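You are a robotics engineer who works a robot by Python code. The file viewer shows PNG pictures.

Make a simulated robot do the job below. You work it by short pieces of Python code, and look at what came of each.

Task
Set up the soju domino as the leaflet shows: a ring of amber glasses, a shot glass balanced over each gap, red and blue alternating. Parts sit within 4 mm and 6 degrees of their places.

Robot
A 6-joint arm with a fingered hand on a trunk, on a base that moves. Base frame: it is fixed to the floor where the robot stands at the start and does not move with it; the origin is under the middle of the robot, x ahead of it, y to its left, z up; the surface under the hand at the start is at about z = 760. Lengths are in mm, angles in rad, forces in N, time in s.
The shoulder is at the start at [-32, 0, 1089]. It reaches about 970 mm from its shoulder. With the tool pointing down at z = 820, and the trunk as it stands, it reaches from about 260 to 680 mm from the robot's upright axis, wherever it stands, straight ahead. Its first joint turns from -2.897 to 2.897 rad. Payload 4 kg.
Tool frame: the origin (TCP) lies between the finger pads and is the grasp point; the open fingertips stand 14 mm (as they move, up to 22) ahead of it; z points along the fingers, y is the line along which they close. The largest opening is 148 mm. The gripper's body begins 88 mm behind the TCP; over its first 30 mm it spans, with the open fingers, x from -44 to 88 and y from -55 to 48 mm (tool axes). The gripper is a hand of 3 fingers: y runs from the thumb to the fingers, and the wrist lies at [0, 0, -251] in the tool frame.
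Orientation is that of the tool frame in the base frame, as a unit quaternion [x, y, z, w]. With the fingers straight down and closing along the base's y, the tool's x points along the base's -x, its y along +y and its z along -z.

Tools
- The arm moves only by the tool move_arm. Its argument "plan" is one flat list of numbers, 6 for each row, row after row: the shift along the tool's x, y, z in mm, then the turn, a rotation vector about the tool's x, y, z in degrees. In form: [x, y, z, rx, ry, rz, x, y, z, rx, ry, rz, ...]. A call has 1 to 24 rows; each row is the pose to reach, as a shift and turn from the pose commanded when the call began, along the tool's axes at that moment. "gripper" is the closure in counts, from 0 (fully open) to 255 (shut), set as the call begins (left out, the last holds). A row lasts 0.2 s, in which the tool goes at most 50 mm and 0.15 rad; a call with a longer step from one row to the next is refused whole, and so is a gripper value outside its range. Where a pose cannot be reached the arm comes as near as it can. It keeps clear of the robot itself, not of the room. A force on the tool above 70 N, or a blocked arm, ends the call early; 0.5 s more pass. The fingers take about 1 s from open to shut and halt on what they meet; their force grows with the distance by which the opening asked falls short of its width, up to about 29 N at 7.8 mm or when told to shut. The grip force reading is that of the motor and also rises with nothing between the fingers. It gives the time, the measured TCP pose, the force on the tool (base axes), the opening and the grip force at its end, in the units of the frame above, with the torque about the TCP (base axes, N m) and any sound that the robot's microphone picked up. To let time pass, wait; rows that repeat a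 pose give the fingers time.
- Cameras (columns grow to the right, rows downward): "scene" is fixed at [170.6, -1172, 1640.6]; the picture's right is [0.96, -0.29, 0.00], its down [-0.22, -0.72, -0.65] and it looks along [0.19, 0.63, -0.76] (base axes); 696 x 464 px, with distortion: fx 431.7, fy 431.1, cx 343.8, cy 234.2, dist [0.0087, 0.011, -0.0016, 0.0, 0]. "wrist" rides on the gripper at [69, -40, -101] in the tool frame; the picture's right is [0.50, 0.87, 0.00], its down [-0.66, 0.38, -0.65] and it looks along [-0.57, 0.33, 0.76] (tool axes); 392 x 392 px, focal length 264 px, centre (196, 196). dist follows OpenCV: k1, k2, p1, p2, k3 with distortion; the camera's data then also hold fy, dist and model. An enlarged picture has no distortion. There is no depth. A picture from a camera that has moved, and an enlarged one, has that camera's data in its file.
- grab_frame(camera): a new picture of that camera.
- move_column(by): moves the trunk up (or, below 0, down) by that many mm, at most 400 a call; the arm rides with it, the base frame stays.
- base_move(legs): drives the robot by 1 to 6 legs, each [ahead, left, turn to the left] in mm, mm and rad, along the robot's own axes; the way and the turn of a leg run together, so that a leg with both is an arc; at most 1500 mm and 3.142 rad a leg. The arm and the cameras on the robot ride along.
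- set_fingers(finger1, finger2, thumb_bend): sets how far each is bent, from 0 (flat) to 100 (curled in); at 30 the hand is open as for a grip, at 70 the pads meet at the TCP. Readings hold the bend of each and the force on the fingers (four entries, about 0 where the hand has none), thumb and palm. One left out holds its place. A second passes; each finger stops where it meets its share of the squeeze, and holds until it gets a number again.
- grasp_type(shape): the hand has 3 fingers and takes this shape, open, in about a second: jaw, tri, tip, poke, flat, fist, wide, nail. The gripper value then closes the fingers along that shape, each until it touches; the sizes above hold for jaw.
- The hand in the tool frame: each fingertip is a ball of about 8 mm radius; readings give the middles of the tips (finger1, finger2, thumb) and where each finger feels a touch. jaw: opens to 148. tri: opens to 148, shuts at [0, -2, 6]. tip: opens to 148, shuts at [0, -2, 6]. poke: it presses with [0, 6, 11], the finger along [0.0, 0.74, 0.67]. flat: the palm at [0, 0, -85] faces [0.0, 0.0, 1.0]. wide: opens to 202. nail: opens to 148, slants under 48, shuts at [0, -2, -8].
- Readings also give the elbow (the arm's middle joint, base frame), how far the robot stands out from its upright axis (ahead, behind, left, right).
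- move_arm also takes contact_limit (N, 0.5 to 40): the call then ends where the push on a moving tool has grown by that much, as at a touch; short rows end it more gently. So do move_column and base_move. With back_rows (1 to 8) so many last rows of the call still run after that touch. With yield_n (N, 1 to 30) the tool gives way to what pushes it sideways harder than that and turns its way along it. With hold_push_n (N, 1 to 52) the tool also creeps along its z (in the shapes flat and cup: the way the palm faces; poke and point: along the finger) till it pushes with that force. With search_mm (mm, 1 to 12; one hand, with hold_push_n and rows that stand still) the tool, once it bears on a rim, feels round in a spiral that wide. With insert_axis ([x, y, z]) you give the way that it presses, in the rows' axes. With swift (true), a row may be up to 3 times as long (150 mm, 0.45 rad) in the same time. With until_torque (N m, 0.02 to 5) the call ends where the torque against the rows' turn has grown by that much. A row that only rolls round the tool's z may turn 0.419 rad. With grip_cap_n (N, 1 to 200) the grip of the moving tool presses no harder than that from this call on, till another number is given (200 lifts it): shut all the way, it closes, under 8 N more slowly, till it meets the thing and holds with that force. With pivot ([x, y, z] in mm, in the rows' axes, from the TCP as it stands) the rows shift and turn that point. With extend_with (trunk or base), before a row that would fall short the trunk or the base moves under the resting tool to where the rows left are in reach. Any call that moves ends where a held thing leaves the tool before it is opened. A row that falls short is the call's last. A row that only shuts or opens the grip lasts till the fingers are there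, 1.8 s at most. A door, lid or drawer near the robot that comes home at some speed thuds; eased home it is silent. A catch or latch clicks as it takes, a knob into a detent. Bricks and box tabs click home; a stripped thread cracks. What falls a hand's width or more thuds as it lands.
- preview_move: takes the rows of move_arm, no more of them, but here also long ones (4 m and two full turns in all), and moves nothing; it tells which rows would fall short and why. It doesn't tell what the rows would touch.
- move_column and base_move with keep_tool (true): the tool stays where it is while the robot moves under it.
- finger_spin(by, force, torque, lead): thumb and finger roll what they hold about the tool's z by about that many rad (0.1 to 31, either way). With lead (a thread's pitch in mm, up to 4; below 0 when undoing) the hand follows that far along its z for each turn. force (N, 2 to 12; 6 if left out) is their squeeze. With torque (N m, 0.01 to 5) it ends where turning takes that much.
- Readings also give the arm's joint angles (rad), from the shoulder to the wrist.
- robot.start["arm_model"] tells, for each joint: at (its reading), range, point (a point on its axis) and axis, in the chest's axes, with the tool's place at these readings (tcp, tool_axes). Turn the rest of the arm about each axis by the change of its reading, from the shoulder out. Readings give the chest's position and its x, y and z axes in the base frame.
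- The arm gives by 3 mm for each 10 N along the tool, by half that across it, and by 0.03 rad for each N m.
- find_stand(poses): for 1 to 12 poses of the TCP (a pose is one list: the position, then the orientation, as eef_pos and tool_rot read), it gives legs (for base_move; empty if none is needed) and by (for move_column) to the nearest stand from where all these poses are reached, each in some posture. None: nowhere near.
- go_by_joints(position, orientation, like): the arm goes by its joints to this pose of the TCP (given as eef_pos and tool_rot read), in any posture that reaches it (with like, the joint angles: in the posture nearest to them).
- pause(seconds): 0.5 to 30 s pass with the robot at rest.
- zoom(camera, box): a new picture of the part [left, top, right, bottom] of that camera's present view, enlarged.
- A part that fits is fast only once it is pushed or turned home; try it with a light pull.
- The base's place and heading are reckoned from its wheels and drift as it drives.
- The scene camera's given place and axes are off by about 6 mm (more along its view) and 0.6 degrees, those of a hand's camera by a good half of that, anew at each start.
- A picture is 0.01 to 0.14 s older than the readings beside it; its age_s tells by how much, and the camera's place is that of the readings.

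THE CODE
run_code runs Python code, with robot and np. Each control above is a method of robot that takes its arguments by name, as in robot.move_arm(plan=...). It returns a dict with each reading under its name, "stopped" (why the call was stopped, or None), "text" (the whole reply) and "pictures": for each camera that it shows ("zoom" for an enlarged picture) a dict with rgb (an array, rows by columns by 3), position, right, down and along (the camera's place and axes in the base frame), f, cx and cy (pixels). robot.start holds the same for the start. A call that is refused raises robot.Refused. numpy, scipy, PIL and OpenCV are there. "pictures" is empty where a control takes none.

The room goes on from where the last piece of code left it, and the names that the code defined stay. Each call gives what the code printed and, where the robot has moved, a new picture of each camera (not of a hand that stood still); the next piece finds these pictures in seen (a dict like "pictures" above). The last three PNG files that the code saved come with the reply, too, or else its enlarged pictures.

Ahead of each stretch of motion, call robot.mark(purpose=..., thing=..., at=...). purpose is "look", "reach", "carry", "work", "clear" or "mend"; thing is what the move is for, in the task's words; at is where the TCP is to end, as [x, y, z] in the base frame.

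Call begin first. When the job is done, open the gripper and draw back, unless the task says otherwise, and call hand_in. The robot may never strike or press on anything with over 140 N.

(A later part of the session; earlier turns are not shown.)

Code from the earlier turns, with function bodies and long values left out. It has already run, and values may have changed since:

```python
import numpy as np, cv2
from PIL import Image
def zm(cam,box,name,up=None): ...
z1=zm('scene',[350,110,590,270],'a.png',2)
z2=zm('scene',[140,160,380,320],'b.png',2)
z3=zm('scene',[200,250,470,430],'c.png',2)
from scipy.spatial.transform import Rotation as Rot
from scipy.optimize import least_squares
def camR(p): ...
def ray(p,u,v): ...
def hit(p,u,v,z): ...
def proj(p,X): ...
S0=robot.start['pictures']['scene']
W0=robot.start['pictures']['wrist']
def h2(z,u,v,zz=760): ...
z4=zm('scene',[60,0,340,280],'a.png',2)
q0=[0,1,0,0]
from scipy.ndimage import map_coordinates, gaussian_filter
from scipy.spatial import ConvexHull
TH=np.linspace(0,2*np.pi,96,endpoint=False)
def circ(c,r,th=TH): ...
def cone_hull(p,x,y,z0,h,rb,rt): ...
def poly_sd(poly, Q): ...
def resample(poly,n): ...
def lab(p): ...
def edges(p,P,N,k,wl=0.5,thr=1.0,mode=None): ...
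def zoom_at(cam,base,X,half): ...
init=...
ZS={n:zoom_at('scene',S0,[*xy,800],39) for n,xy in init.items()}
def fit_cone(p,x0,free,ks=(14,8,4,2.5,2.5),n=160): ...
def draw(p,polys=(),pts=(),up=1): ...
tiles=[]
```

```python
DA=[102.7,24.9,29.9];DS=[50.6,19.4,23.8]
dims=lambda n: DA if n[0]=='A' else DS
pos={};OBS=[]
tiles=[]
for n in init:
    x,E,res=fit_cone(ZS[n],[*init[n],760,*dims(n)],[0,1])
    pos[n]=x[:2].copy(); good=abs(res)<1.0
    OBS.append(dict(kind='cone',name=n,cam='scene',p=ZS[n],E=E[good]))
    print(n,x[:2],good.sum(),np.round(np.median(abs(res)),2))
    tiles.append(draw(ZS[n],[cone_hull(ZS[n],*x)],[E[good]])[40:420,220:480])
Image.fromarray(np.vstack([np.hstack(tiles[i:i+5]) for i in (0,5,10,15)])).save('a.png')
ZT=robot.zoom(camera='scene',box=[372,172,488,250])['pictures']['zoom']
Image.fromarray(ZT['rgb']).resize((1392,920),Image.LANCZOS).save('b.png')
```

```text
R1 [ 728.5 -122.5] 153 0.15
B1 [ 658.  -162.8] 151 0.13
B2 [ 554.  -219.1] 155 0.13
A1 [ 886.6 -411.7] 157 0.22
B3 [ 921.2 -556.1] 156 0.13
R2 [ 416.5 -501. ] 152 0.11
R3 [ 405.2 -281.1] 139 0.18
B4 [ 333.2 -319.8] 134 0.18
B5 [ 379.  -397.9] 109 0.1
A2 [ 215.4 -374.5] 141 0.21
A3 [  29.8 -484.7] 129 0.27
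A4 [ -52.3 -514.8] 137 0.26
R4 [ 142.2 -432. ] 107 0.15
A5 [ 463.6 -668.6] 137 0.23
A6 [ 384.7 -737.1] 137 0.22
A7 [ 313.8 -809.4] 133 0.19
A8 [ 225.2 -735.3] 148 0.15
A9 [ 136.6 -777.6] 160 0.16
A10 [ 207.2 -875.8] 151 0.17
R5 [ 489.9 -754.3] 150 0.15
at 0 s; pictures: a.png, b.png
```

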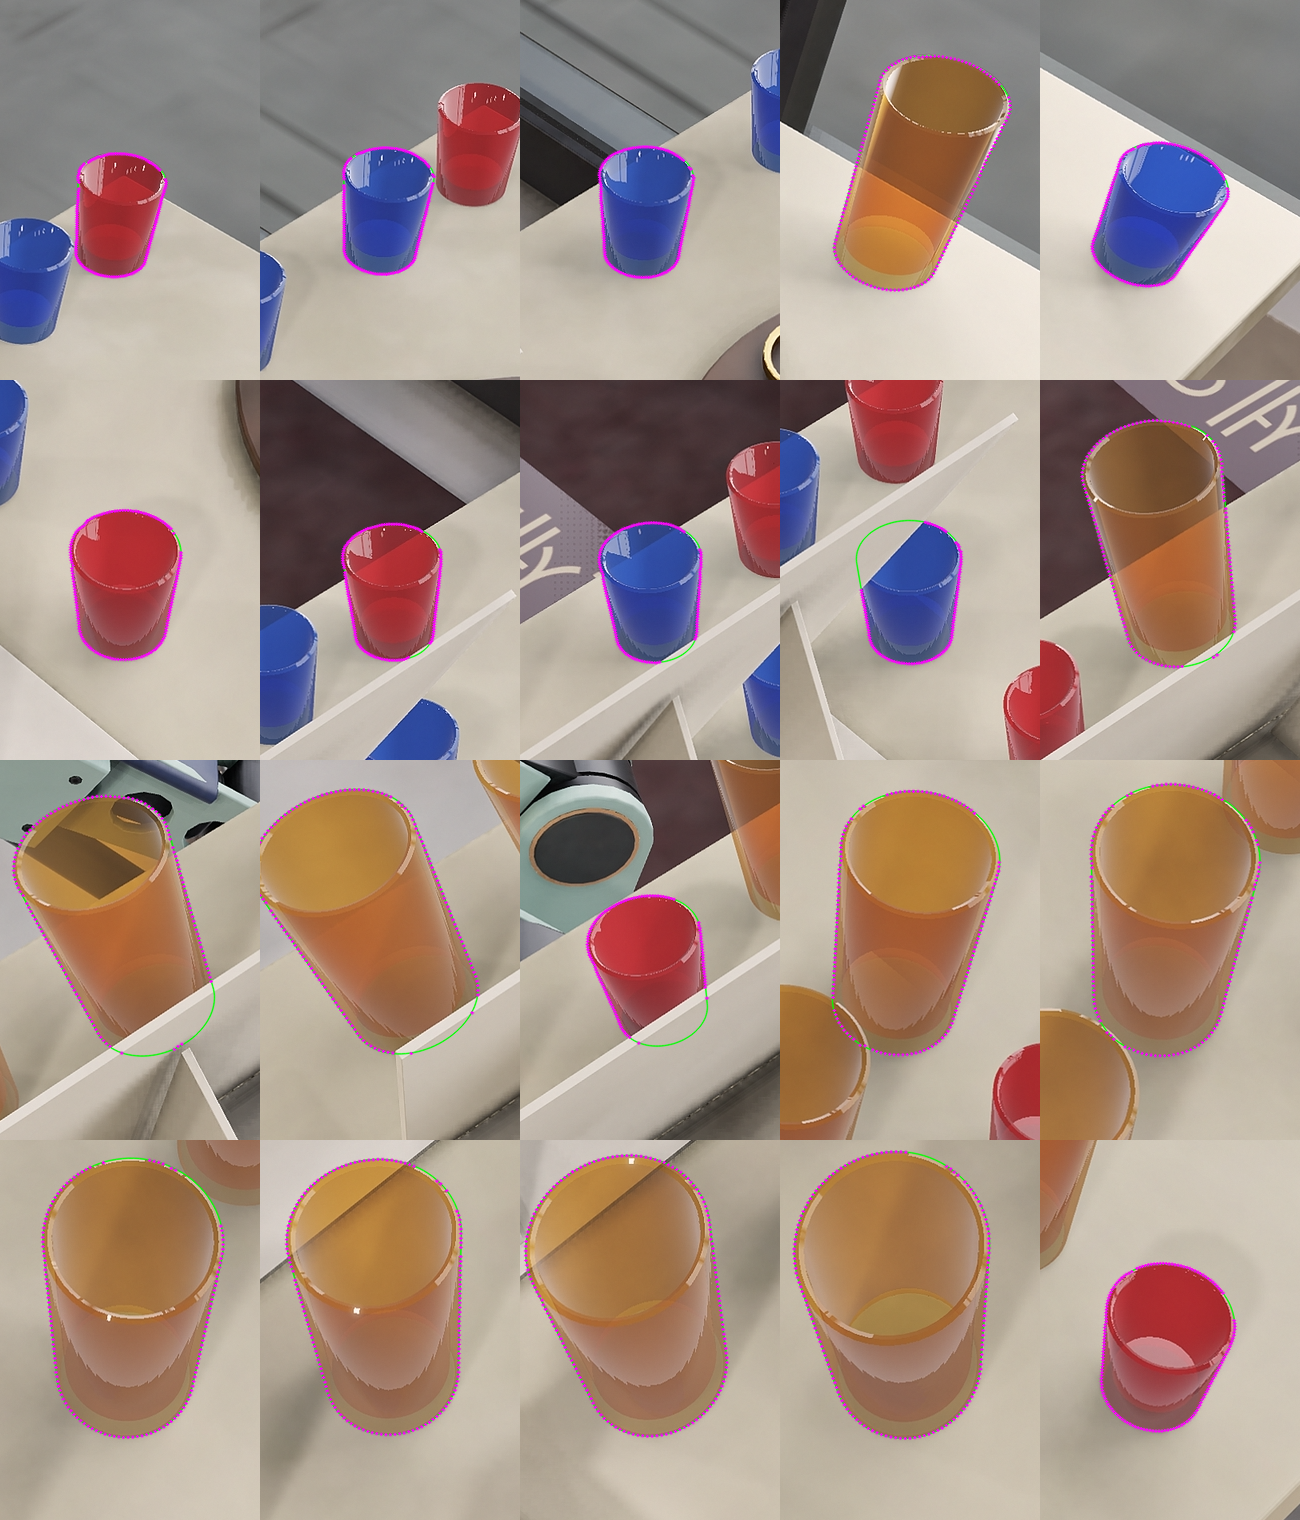

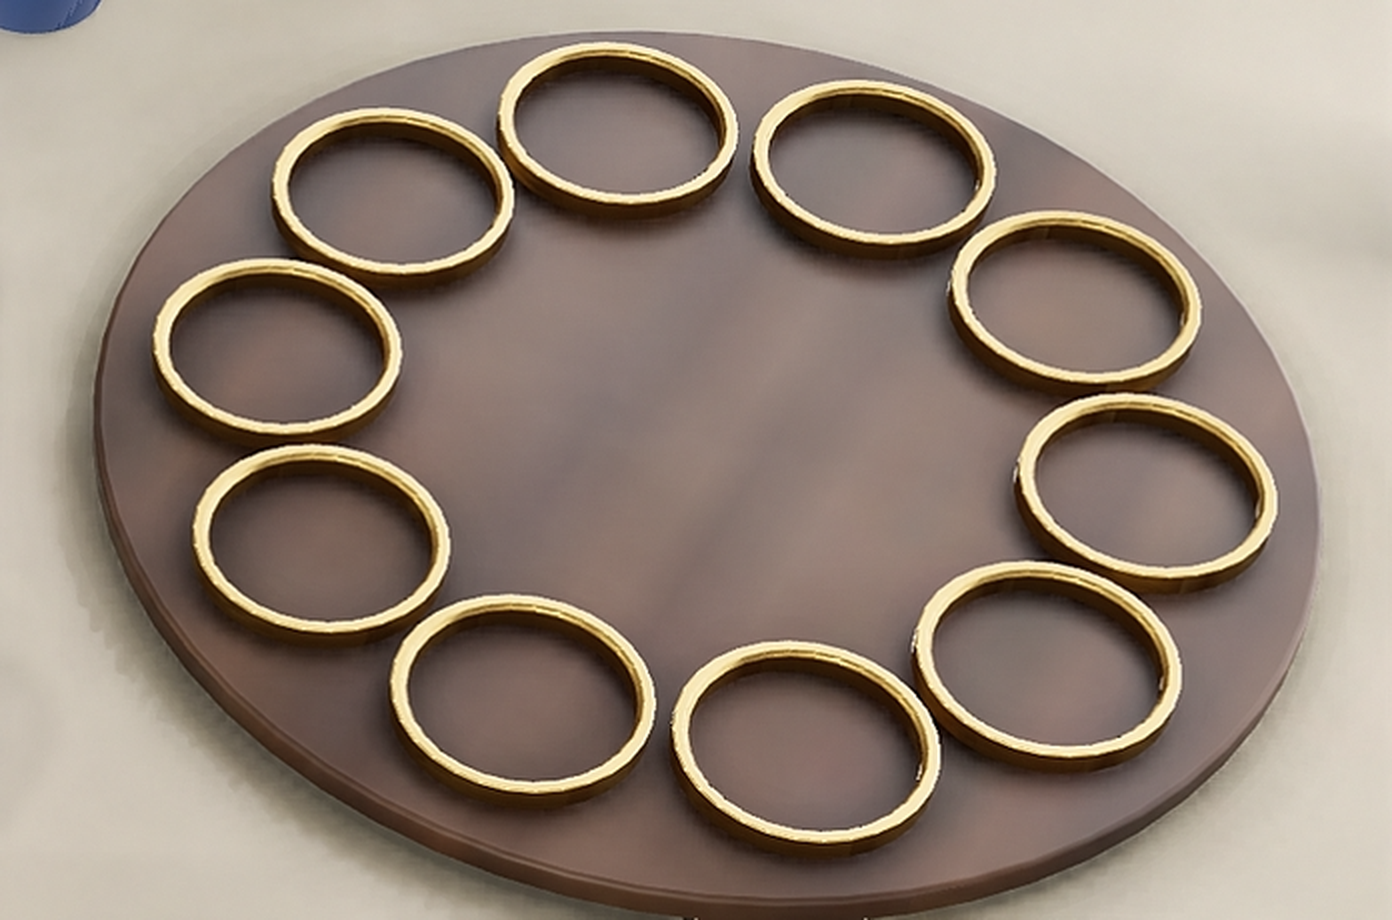

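```python
cs=np.array([(618,123),(875,161),(1076,297),(1146,485),(1048,658),(806,742),(523,694),(322,538),(277,346),(393,191)])/2
C=np.array([hit(ZT,u,v,774) for u,v in cs]);c0=C.mean(0)
ang=np.degrees(np.arctan2(C[:,1]-c0[1],C[:,0]-c0[0]));print(c0,np.linalg.norm(C-c0,axis=1),ang,ang%36)
def ring_c(T,k): 
    a=np.radians(T[3]+36*k); return np.array([T[0]+T[2]*np.cos(a),T[1]+T[2]*np.sin(a)])
def circ_edges(p,c,r,k,sign,n=60,thr=3):
    P=proj(p,circ(c,r)); P,N=resample(P,n)
    return edges(p,P,N,k,thr=thr,mode=lambda D: np.clip(sign*D[...,0],0,None))
def circ_sd(p,c,r,E): return poly_sd(proj(p,circ(c,r)),E)
T=np.array([c0[0],c0[1],104,np.mean(ang%36),26.5,30.5,774.])
for k in (4,2.5,2):
    Es=[(j,circ_edges(ZT,[*ring_c(T,j),T[6]],T[4],k,+1),circ_edges(ZT,[*ring_c(T,j),T[6]],T[5],k,-1)) for j in range(10)]
    def f(v):
        t=np.r_[v,774.]
        return np.concatenate([np.r_[circ_sd(ZT,[*ring_c(t,j),t[6]],t[4],a),circ_sd(ZT,[*ring_c(t,j),t[6]],t[5],b)] for j,a,b in Es])
    r=least_squares(f,T[:6],loss='cauchy',f_scale=0.6);T[:6]=r.x;print(np.round(T,2).tolist(),np.median(abs(r.fun)))
# tray disc silhouette
ZT2=robot.zoom(camera='scene',box=[366,168,494,254])['pictures']['zoom']
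x,E,res=fit_cone(ZT2,[T[0],T[1],760,8,145,145],[0,1,3,4,5],n=300);print(x,np.median(abs(res)))
pl=[proj(ZT,circ([*ring_c(T,j),T[6]],r)) for j in range(10) for r in T[4:6]]+[proj(ZT,circ([*ring_c(T,j),T[6]-6],T[5])) for j in range(0,10,2)]
Image.fromarray(draw(ZT,pl,up=2)).save('a.png');Image.fromarray(draw(ZT2,[cone_hull(ZT2,*x)],[E],up=2)).save('b.png')
```

```text
[ 650.9 -428.3  774. ] [103.2 103.8 103.4 103.  103.1 103.5 103.6 103.3 103.4 103.2] [  78.1   42.     6.   -29.8  -65.8 -102.  -137.9 -173.9  150.2  114.2] [6.1 6.  6.  6.2 6.2 6.  6.1 6.1 6.2 6.2]
[650.99, -427.71, 103.38, 6.1, 26.6, 29.92, 774.0] 0.32659576017373126
[651.0, -427.66, 103.37, 6.1, 26.66, 29.93, 774.0] 0.2970517998353941
[651.02, -427.62, 103.37, 6.1, 26.73, 29.93, 774.0] 0.25749627366289474
[ 651.4 -426.5  760.     6.   146.   145.2] 0.13484775702420038
at 0 s; pictures: a.png, b.png
```

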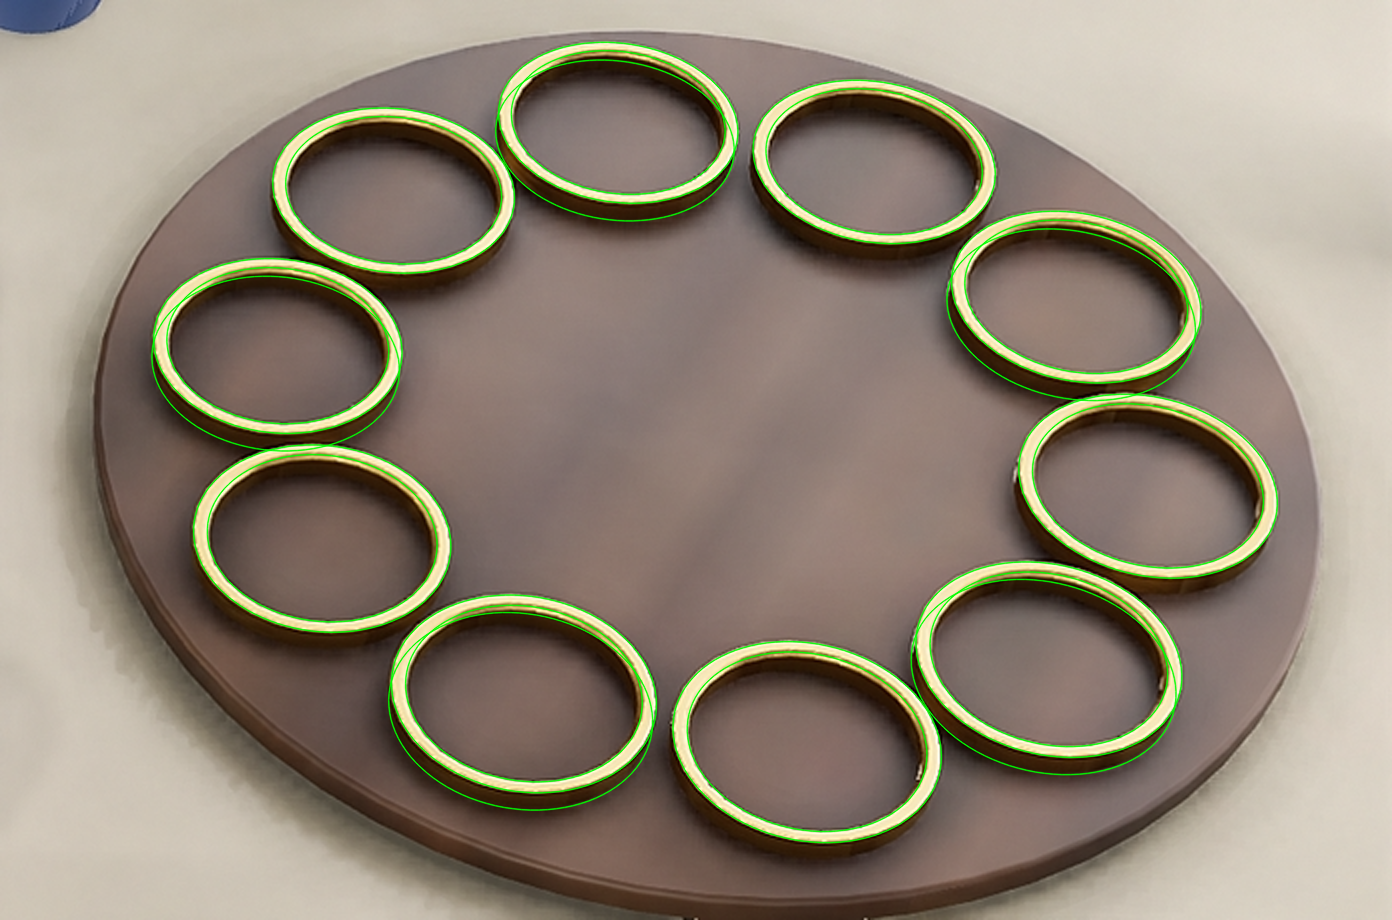

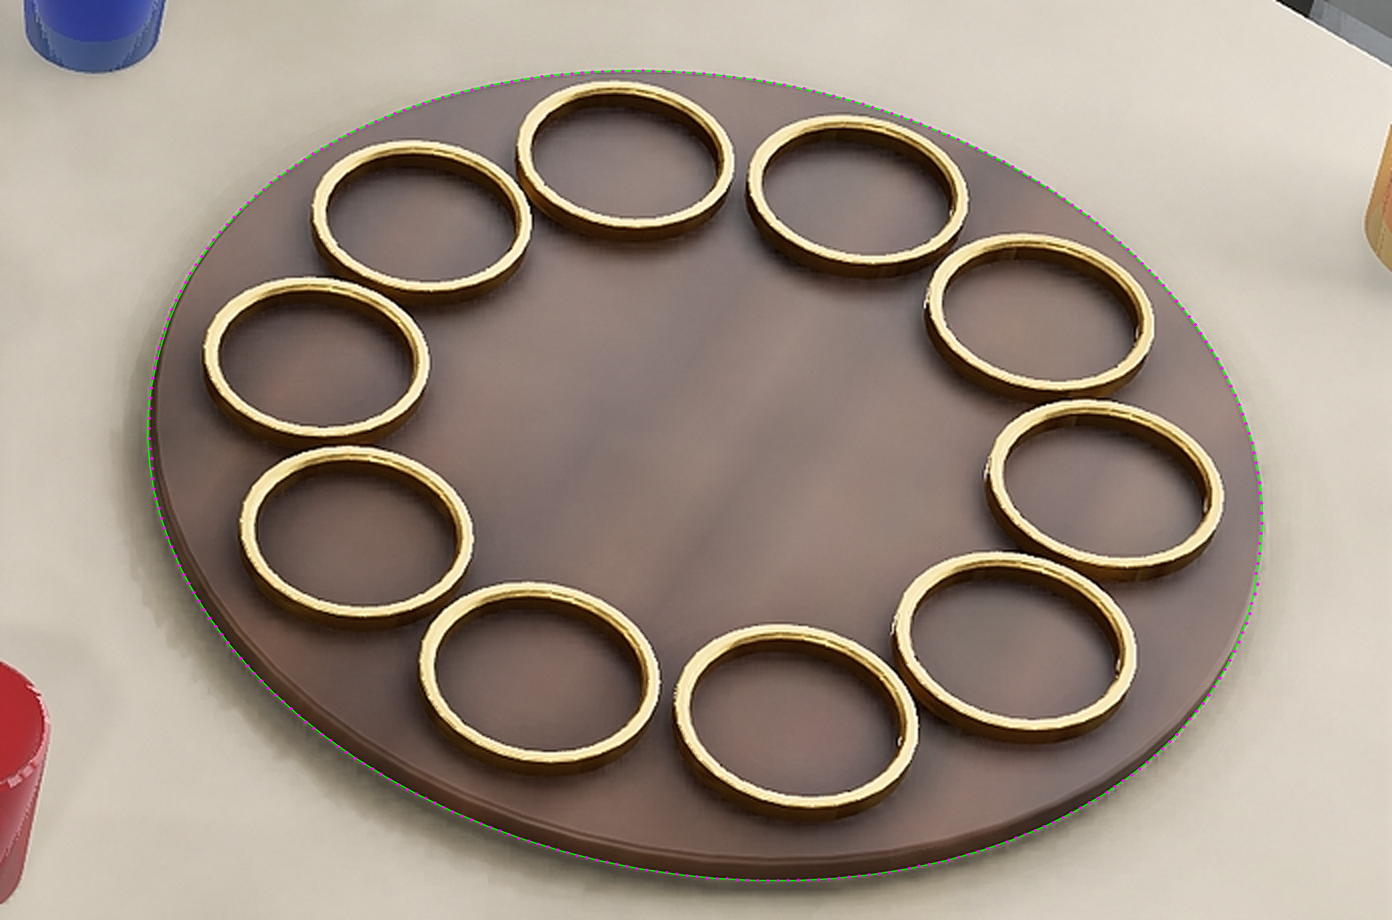

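```python
tiles=[];ZW0={}
for n,half in (('A3',55),('R4',34),('A2',45),('B5',33),('B2',33)):
    p=zoom_at('wrist',W0,[*pos[n],760+dims(n)[0]/2],half);ZW0[n]=p
    x,E,res=fit_cone(p,[*pos[n],760,*dims(n)],[0,1],ks=(24,16,8,4,2.5,2.5))
    print(n,x[:2],x[:2]-pos[n],(abs(res)<1).sum(),np.round(np.median(abs(res)),2))
    tiles.append(draw(p,[cone_hull(p,*x)],[E[abs(res)<1]]))
Image.fromarray(np.hstack(tiles[:4])).save('a.png')
ze1=zm('scene',[160,290,276,380],'b.png',2)
ze2=zm('scene',[270,180,386,290],'c.png',2)
```

```text
A3 [  30.4 -483.7] [0.5 1. ] 34 0.62
R4 [ 145.1 -436. ] [ 2.9 -4.1] 13 1.4
A2 [ 207.4 -365.3] [-8.   9.3] 121 0.37
B5 [ 371.7 -387. ] [-7.3 10.8] 117 0.38
B2 [ 546.  -205.5] [-8.  13.6] 121 0.23
at 0 s; pictures: a.png, b.png, c.png
```

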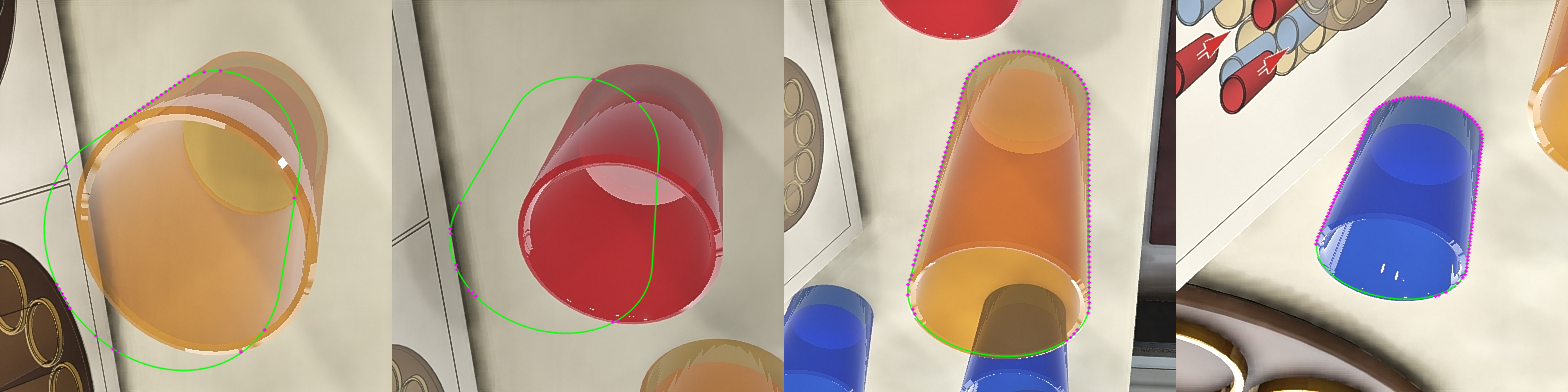

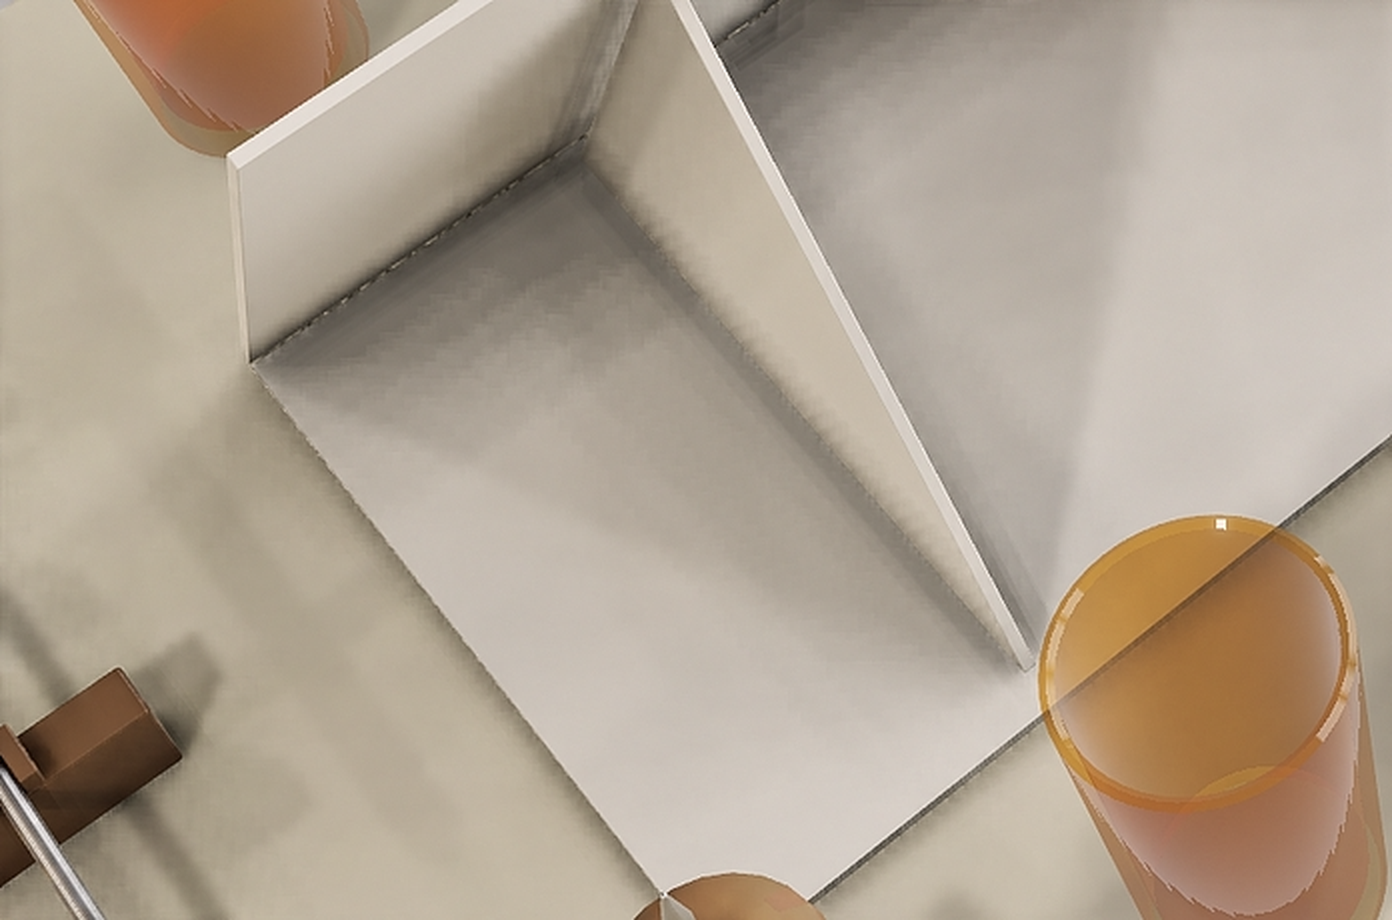

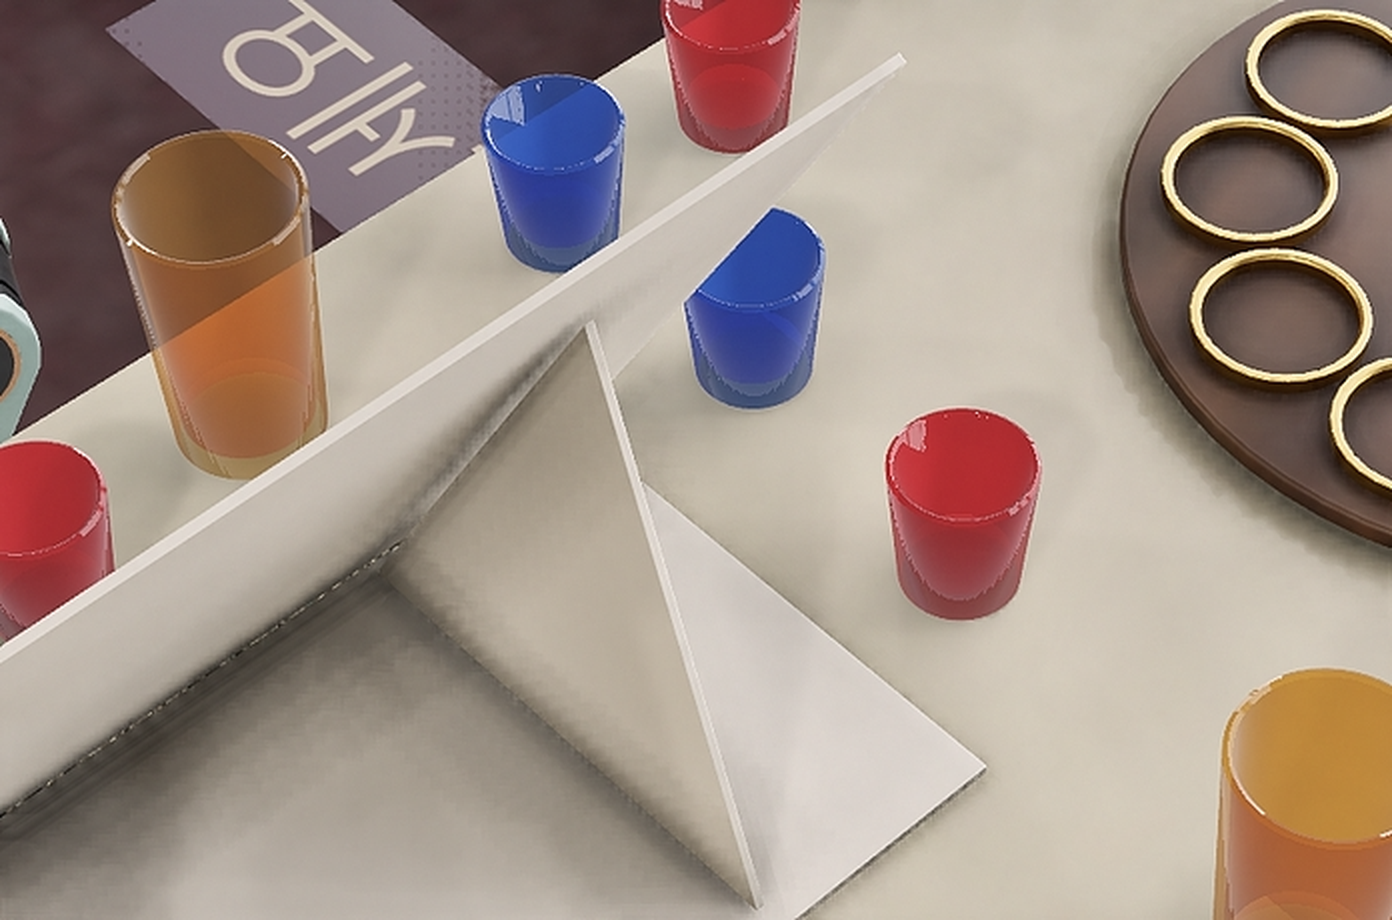

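```python
tiles=[]
for n in ('A3','R4','A2','B5','B2'):
    p=ZW0[n]
    x,E,res=fit_cone(p,[*(pos[n]+[-8,9]),760,*dims(n)],[0,1],ks=(14,8,4,2.5))
    x,E,res=fit_cone(p,x,[0,1,2],ks=(4,2.5,2.5))
    print(n,x[:3],x[:2]-pos[n],(abs(res)<1).sum(),np.round(np.median(abs(res)),2))
    tiles.append(draw(p,[cone_hull(p,*x)],[E[abs(res)<1]]))
    OBS.append(dict(kind='cone',name=n,cam='wrist',p=p,E=E[abs(res)<1],stand=0,tcp=np.array(robot.start['eef_pos']),q=np.array(robot.start['tool_rot'])))
Image.fromarray(np.hstack(tiles[:4])).save('a.png')
FL=h2(ze1,250,365,763);L2=h2(ze1,660,890,763);BR=h2(ze2,985,770,763);R2_=h2(ze2,648,486,763)
dl=(L2-FL)/np.linalg.norm(L2-FL);dr=(BR-R2_)/np.linalg.norm(BR-R2_);print(FL,BR,dl*100,dr*100)
def plane_hit(p,u,v,P0,n):
    d=ray(p,u,v);o=np.array(p['position']);return o+d*((P0-o)@n)/(d@n)
nl=np.cross((dl+dr)/2,[0,0,1])
TL=plane_hit(ze1,228/2,157/2,FL,nl);TR=plane_hit(ze2,902/2,55/2,BR,nl);print(TL,TR)
print('FR from wrist',hit(W0,385/3,667/3,763))
```

```text
A3 [  20.3 -477.9  762.9] [-9.5  6.9] 149 0.14
R4 [ 131.8 -423.5  763. ] [-10.4   8.5] 154 0.1
A2 [ 205.6 -365.9  762.5] [-9.8  8.6] 148 0.14
B5 [ 368.3 -387.7  762.7] [-10.6  10.2] 155 0.16
B2 [ 539.9 -208.1  763.7] [-14.1  11. ] 153 0.27
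[ -57.3 -596.9  763. ] [ 399.4 -578.4  763. ] [ 45.2 -89.2   0. ] [ 44.3 -89.6   0. ]
[   9.6 -730.5 1027.5] [ 380.8 -541.3 1025.1]
FR from wrist [ 310.  -395.7  763. ]
at 0 s; pictures: a.png
```

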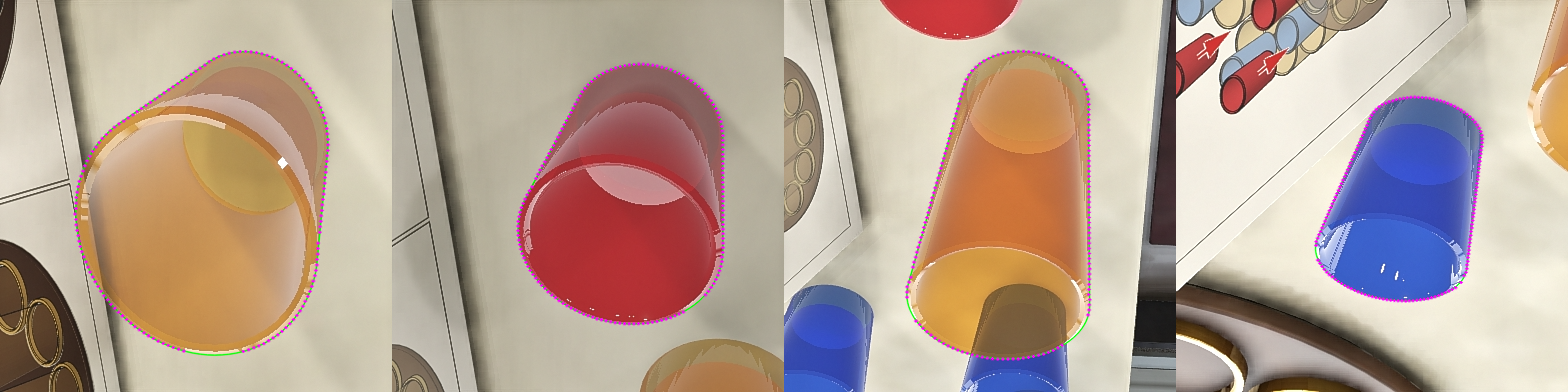

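```python
OFF=np.array([-10,8.5,0])
def aty(p,u,v,y): return plane_hit(p,u,v,np.array([0,y,0.]),np.array([0,1.,0]))
for n,(u,v) in dict(ball_l=(317,500),ball_r=(720,520),ball_c=(520,515),ball_bot=(540,672),hip_l=(452,690),hip_r=(658,680),hip_c=(555,680),neck=(600,400)).items():
    print(n,aty(z4,u/2,v/2,-8.5)+OFF)
def tri(obs):
    A=np.zeros((3,3));b=np.zeros(3)
    for o,d in obs:
        M=np.eye(3)-np.outer(d,d);A+=M;b+=M@o
    X=np.linalg.solve(A,b);return X,[round(float(np.linalg.norm(np.cross(X-o,d))),1) for o,d in obs]
sc=lambda p,u,v:(np.array(p['position'])+OFF,ray(p,u,v))
wr=lambda p,u,v:(np.array(p['position']),ray(p,u,v))
print('left knee',tri([sc(z4,818/2,735/2),wr(W0,955/3,417/3)]))
print('right hip',tri([sc(z4,560/2,770/2),wr(W0,1150/3,165/3)]))
print('feet',hit(W0,780/3,215/3,0),hit(W0,860/3,100/3,0),hit(W0,960/3,185/3,0))
print('wall base',[hit(S0,u,v,0)+OFF for u,v in ((297,120),(365,168),(535,272),(690,385))], 'leg',hit(S0,485,347,0)+OFF,'bin',hit(S0,248,112,0),'cab',hit(S0,65,162,0))
eu=np.array([0.893,0.449]);ew=np.array([0.449,-0.893])
print('edge',[ (np.round(hit(W0,u/3,v/3,763)[:2]@eu),np.round(hit(W0,u/3,v/3,763)[:2]@ew)) for u,v in ((636,0),(610,350),(575,750))])
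for n in pos: q=pos[n]+OFF[:2]; print(n,np.round(q@eu),np.round(q@ew),end=' | ')
print('tray',(T[:2]+OFF[:2])@eu,(T[:2]+OFF[:2])@ew)
```

```text
ball_l [-263.6    0.   854.4]
ball_r [ 59.7   0.  755.9]
ball_c [-110.9    0.   802. ]
ball_bot [-154.8    0.   609.7]
hip_l [-240.2    0.   608.9]
hip_r [-48.8   0.  566.8]
hip_c [-144.6    0.   595. ]
neck [ -9.    0.  906.4]
left knee (array([ 90.2,  77.9, 353. ]), [0.6, 0.6])
right hip (array([-140.5, -125.6,  594. ]), [2.7, 2.7])
feet [ 71.1 -94.3   0. ] [-80.1 -94.4   0. ] [-73.8  82.6   0. ]
wall base [array([ 565.3, 1227.6,    0. ]), array([836.6, 647.7,  -0. ]), array([1357.6, -285.6,    0. ]), array([1616.6, -919.4,   -0. ])] leg [ 948.1 -556.9    0. ] bin [ 283.8 1401.5    0. ] cab [-813.9 1190.9    0. ]
edge [(np.float64(-251.0), np.float64(367.0)), (np.float64(-121.0), np.float64(366.0)), (np.float64(177.0), np.float64(368.0))]
R1 590.0 424.0 | B1 509.0 429.0 | B2 391.0 432.0 | A1 602.0 754.0 | B3 568.0 898.0 | R2 142.0 622.0 | R3 230.0 421.0 | B4 149.0 423.0 | B5 155.0 513.0 | A2 19.0 419.0 | A3 -196.0 434.0 | A4 -283.0 424.0 | R4 -72.0 438.0 | A5 109.0 793.0 | A6 7.0 819.0 | A7 -88.0 852.0 | A8 -134.0 746.0 | A9 -232.0 744.0 | A10 -213.0 863.0 | R5 94.0 881.0 | tray 384.2501580368463 662.0919353618586
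at 0 s; pictures: none, as the robot has not moved
```

```python
def uw(u,w): return u*eu+w*ew
def touw(p): return np.array([p[:2]@eu,p[:2]@ew])
HT=np.arctan2(ew[1],ew[0]);print('heading to face table',HT)
def Rtool(psi):
    # tool down; psi = world direction (deg) of finger2 = camera look direction
    return Rot.from_euler('z',psi-30,degrees=True).as_matrix()@np.diag([-1.,1,-1])
def quat(Rm): return Rot.from_matrix(Rm).as_quat().tolist()
def P3(u,w,z): return [*uw(u,w),z]
for L in ([(-213,863,860),(470,720,870)],[(-213,863,860)],[(568,898,810)],[(602,754,860),(19,419,860)],[(94,881,810),(470,720,920)]):
    r=robot.find_stand(poses=[P3(*a)+quat(Rtool(150)) for a in L]);print(L,r['text'].replace('\n',' '))
    if r.get('legs'): print('   uw',touw(np.array(r['legs'][0][:2])))
```

```text
heading to face table -1.10491158506088
[(-213, 863, 860), (470, 720, 870)] legs: [[150.0, -225.0, 0.0], [0.0, 0.0, -0.524]] by: 0.0
   uw [ 32.9 268.3]
[(-213, 863, 860)] legs: [[0.0, -300.0, 0.0], [0.0, 0.0, -0.524]] by: 0.0
   uw [-134.7  267.9]
[(568, 898, 810)] legs: [[1200.0, -750.0, 0.0]] by: 0.0
   uw [ 734.8 1208.6]
[(602, 754, 860), (19, 419, 860)] legs: None by: None
[(94, 881, 810), (470, 720, 920)] legs: [[225.0, -150.0, 0.0]] by: 0.0
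   uw [133.6 235. ]
at 0 s; pictures: scene, wrist
```

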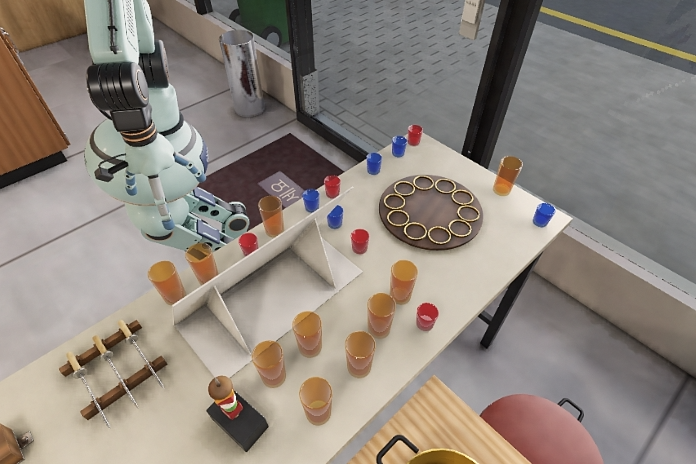

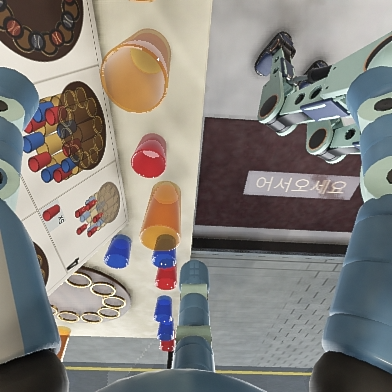

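```python
for L in [[(u,w,860)] for w in (500,650,800,880) for u in (250,400,500,600,700,800)]:
    r=robot.find_stand(poses=[P3(*a)+quat(Rtool(150)) for a in L])
    print(L,r['text'].replace('\n',' '), touw(np.array(r['legs'][0][:2])) if r.get('legs') else '')
```

```text
[(250, 500, 860)] legs: [] by: 0.0 
[(400, 500, 860)] legs: [[75.0, -75.0, 0.0]] by: 0.0 [ 33.3 100.7]
[(500, 500, 860)] legs: [[150.0, -75.0, 0.0]] by: 0.0 [100.3 134.3]
[(600, 500, 860)] legs: [[225.0, -75.0, 0.0]] by: 0.0 [167.2 168. ]
[(700, 500, 860)] legs: [[225.0, -75.0, 0.0]] by: 0.0 [167.2 168. ]
[(800, 500, 860)] legs: [[1200.0, -750.0, 0.0], [0.0, 0.0, -1.571]] by: 0.0 [ 734.8 1208.6]
[(250, 650, 860)] legs: [[75.0, -150.0, 0.0]] by: 0.0 [ -0.4 167.6]
[(400, 650, 860)] legs: [[225.0, -75.0, 0.0]] by: 0.0 [167.2 168. ]
[(500, 650, 860)] legs: [[225.0, -150.0, 0.0]] by: 0.0 [133.6 235. ]
[(600, 650, 860)] legs: [[225.0, -150.0, 0.0]] by: 0.0 [133.6 235. ]
[(700, 650, 860)] legs: [[1200.0, -750.0, 0.0]] by: 0.0 [ 734.8 1208.6]
[(800, 650, 860)] legs: [[1200.0, -750.0, 0.0]] by: 0.0 [ 734.8 1208.6]
[(250, 800, 860)] legs: [[225.0, -150.0, 0.0]] by: 0.0 [133.6 235. ]
[(400, 800, 860)] legs: [[225.0, -150.0, 0.0]] by: 0.0 [133.6 235. ]
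[(500, 800, 860)] legs: [[1125.0, -825.0, 0.0]] by: 0.0 [ 634.2 1241.8]
[(600, 800, 860)] legs: [[1200.0, -750.0, 0.0]] by: 0.0 [ 734.8 1208.6]
[(700, 800, 860)] legs: [[1200.0, -750.0, 0.0], [0.0, 0.0, -0.262]] by: 0.0 [ 734.8 1208.6]
[(800, 800, 860)] legs: [[1125.0, -825.0, 0.0], [0.0, 0.0, 0.262]] by: 0.0 [ 634.2 1241.8]
[(250, 880, 860)] legs: [[225.0, -150.0, 0.0]] by: 0.0 [133.6 235. ]
[(400, 880, 860)] legs: [[1125.0, -825.0, 0.0]] by: 0.0 [ 634.2 1241.8]
[(500, 880, 860)] legs: [[1125.0, -825.0, 0.0]] by: 0.0 [ 634.2 1241.8]
[(600, 880, 860)] legs: [[1200.0, -750.0, 0.0]] by: 0.0 [ 734.8 1208.6]
[(700, 880, 860)] legs: [[1200.0, -750.0, 0.0], [0.0, 0.0, -0.262]] by: 0.0 [ 734.8 1208.6]
[(800, 880, 860)] legs: [[1125.0, -825.0, 0.0], [0.0, 0.0, 0.262]] by: 0.0 [ 634.2 1241.8]
at 0 s; pictures: scene, wrist
```

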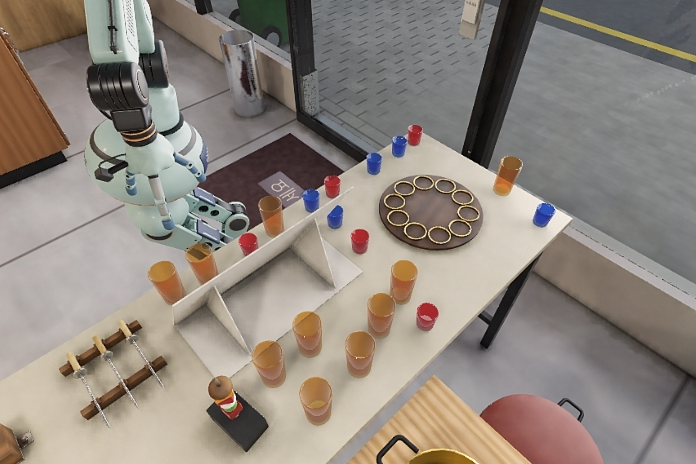

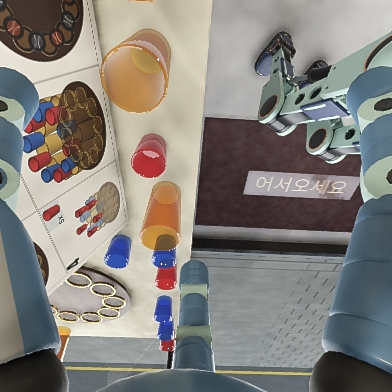

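```python
print('mat',[touw(hit(W0,u/3,v/3,0)) for u,v in ((610,350),(940,385),(585,675),(1050,695))],[touw(hit(S0,u,v,0)+OFF) for u,v in ((290,134),(205,177),(345,172))])
print('wall',[touw(hit(S0,u,v,0)+OFF) for u,v in ((297,120),(365,168),(535,272),(690,385))],'leg',touw(hit(S0,485,347,0)+OFF))
for L in [[(u,w,860)] for w in (-500,-200,0,200,350) for u in (850,950,1050,1150)]:
    r=robot.find_stand(poses=[P3(*a)+quat(Rtool(150)) for a in L])
    print(L,r['text'].replace('\n',' '), touw(np.array(r['legs'][0][:2])) if r.get('legs') else '')
z5=zm('wrist',[180,60,392,272],'a.png',3)
z6=zm('scene',[180,110,380,243],'b.png',2)
```

```text
mat [array([221.2, 324.7]), array([ 246. , -179.2]), array([923.3, 320.5]), array([ 923.3, -657.6])] [array([ 928. , -756.1]), array([ 324. , -771.6]), array([ 929.8, -257.2])]
wall [array([1056. , -842.4]), array([1037.9, -202.7]), array([1084.1,  864.6]), array([1030.8, 1546.9])] leg [596.6 923. ]
[(850, -500, 860)] legs: [[0.0, 975.0, 0.0]] by: 0.0 [ 437.8 -870.7]
[(950, -500, 860)] legs: [[150.0, 1050.0, 0.0]] by: 0.0 [ 605.4 -870.3]
[(1050, -500, 860)] legs: [[225.0, 1050.0, 0.0], [0.0, 0.0, -0.524]] by: 0.0 [ 672.4 -836.6]
[(1150, -500, 860)] legs: [[1200.0, 675.0, 0.0]] by: 0.0 [1374.7  -64. ]
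[(850, -200, 860)] legs: [[75.0, 300.0, 0.0], [0.0, 0.0, 0.524]] by: 0.0 [ 201.7 -234.2]
[(950, -200, 860)] legs: [[1125.0, 825.0, 0.0]] by: 0.0 [1375.  -231.6]
[(1050, -200, 860)] legs: [[1200.0, 750.0, 0.0]] by: 0.0 [1408.3 -130.9]
[(1150, -200, 860)] legs: [[1050.0, 975.0, 0.0]] by: 0.0 [1375.4 -399.2]
[(850, 0, 860)] legs: [[150.0, 150.0, 0.0], [0.0, 0.0, 0.262]] by: 0.0 [201.3 -66.6]
[(950, 0, 860)] legs: [[1200.0, 675.0, 0.0]] by: 0.0 [1374.7  -64. ]
[(1050, 0, 860)] legs: [[1200.0, 675.0, 0.0]] by: 0.0 [1374.7  -64. ]
[(1150, 0, 860)] legs: [[1125.0, 825.0, 0.0]] by: 0.0 [1375.  -231.6]
[(850, 200, 860)] legs: [[1200.0, 675.0, 0.0]] by: 0.0 [1374.7  -64. ]
[(950, 200, 860)] legs: [[1200.0, 675.0, 0.0]] by: 0.0 [1374.7  -64. ]
[(1050, 200, 860)] legs: [[1200.0, 675.0, 0.0]] by: 0.0 [1374.7  -64. ]
[(1150, 200, 860)] legs: [[1200.0, 675.0, 0.0]] by: 0.0 [1374.7  -64. ]
[(850, 350, 860)] legs: [[1200.0, 675.0, 0.0]] by: 0.0 [1374.7  -64. ]
[(950, 350, 860)] legs: [[1200.0, 675.0, 0.0]] by: 0.0 [1374.7  -64. ]
[(1050, 350, 860)] legs: [[1200.0, 675.0, 0.0]] by: 0.0 [1374.7  -64. ]
[(1150, 350, 860)] legs: [[1200.0, 675.0, 0.0]] by: 0.0 [1374.7  -64. ]
at 0 s; pictures: scene, wrist, a.png, b.png
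```

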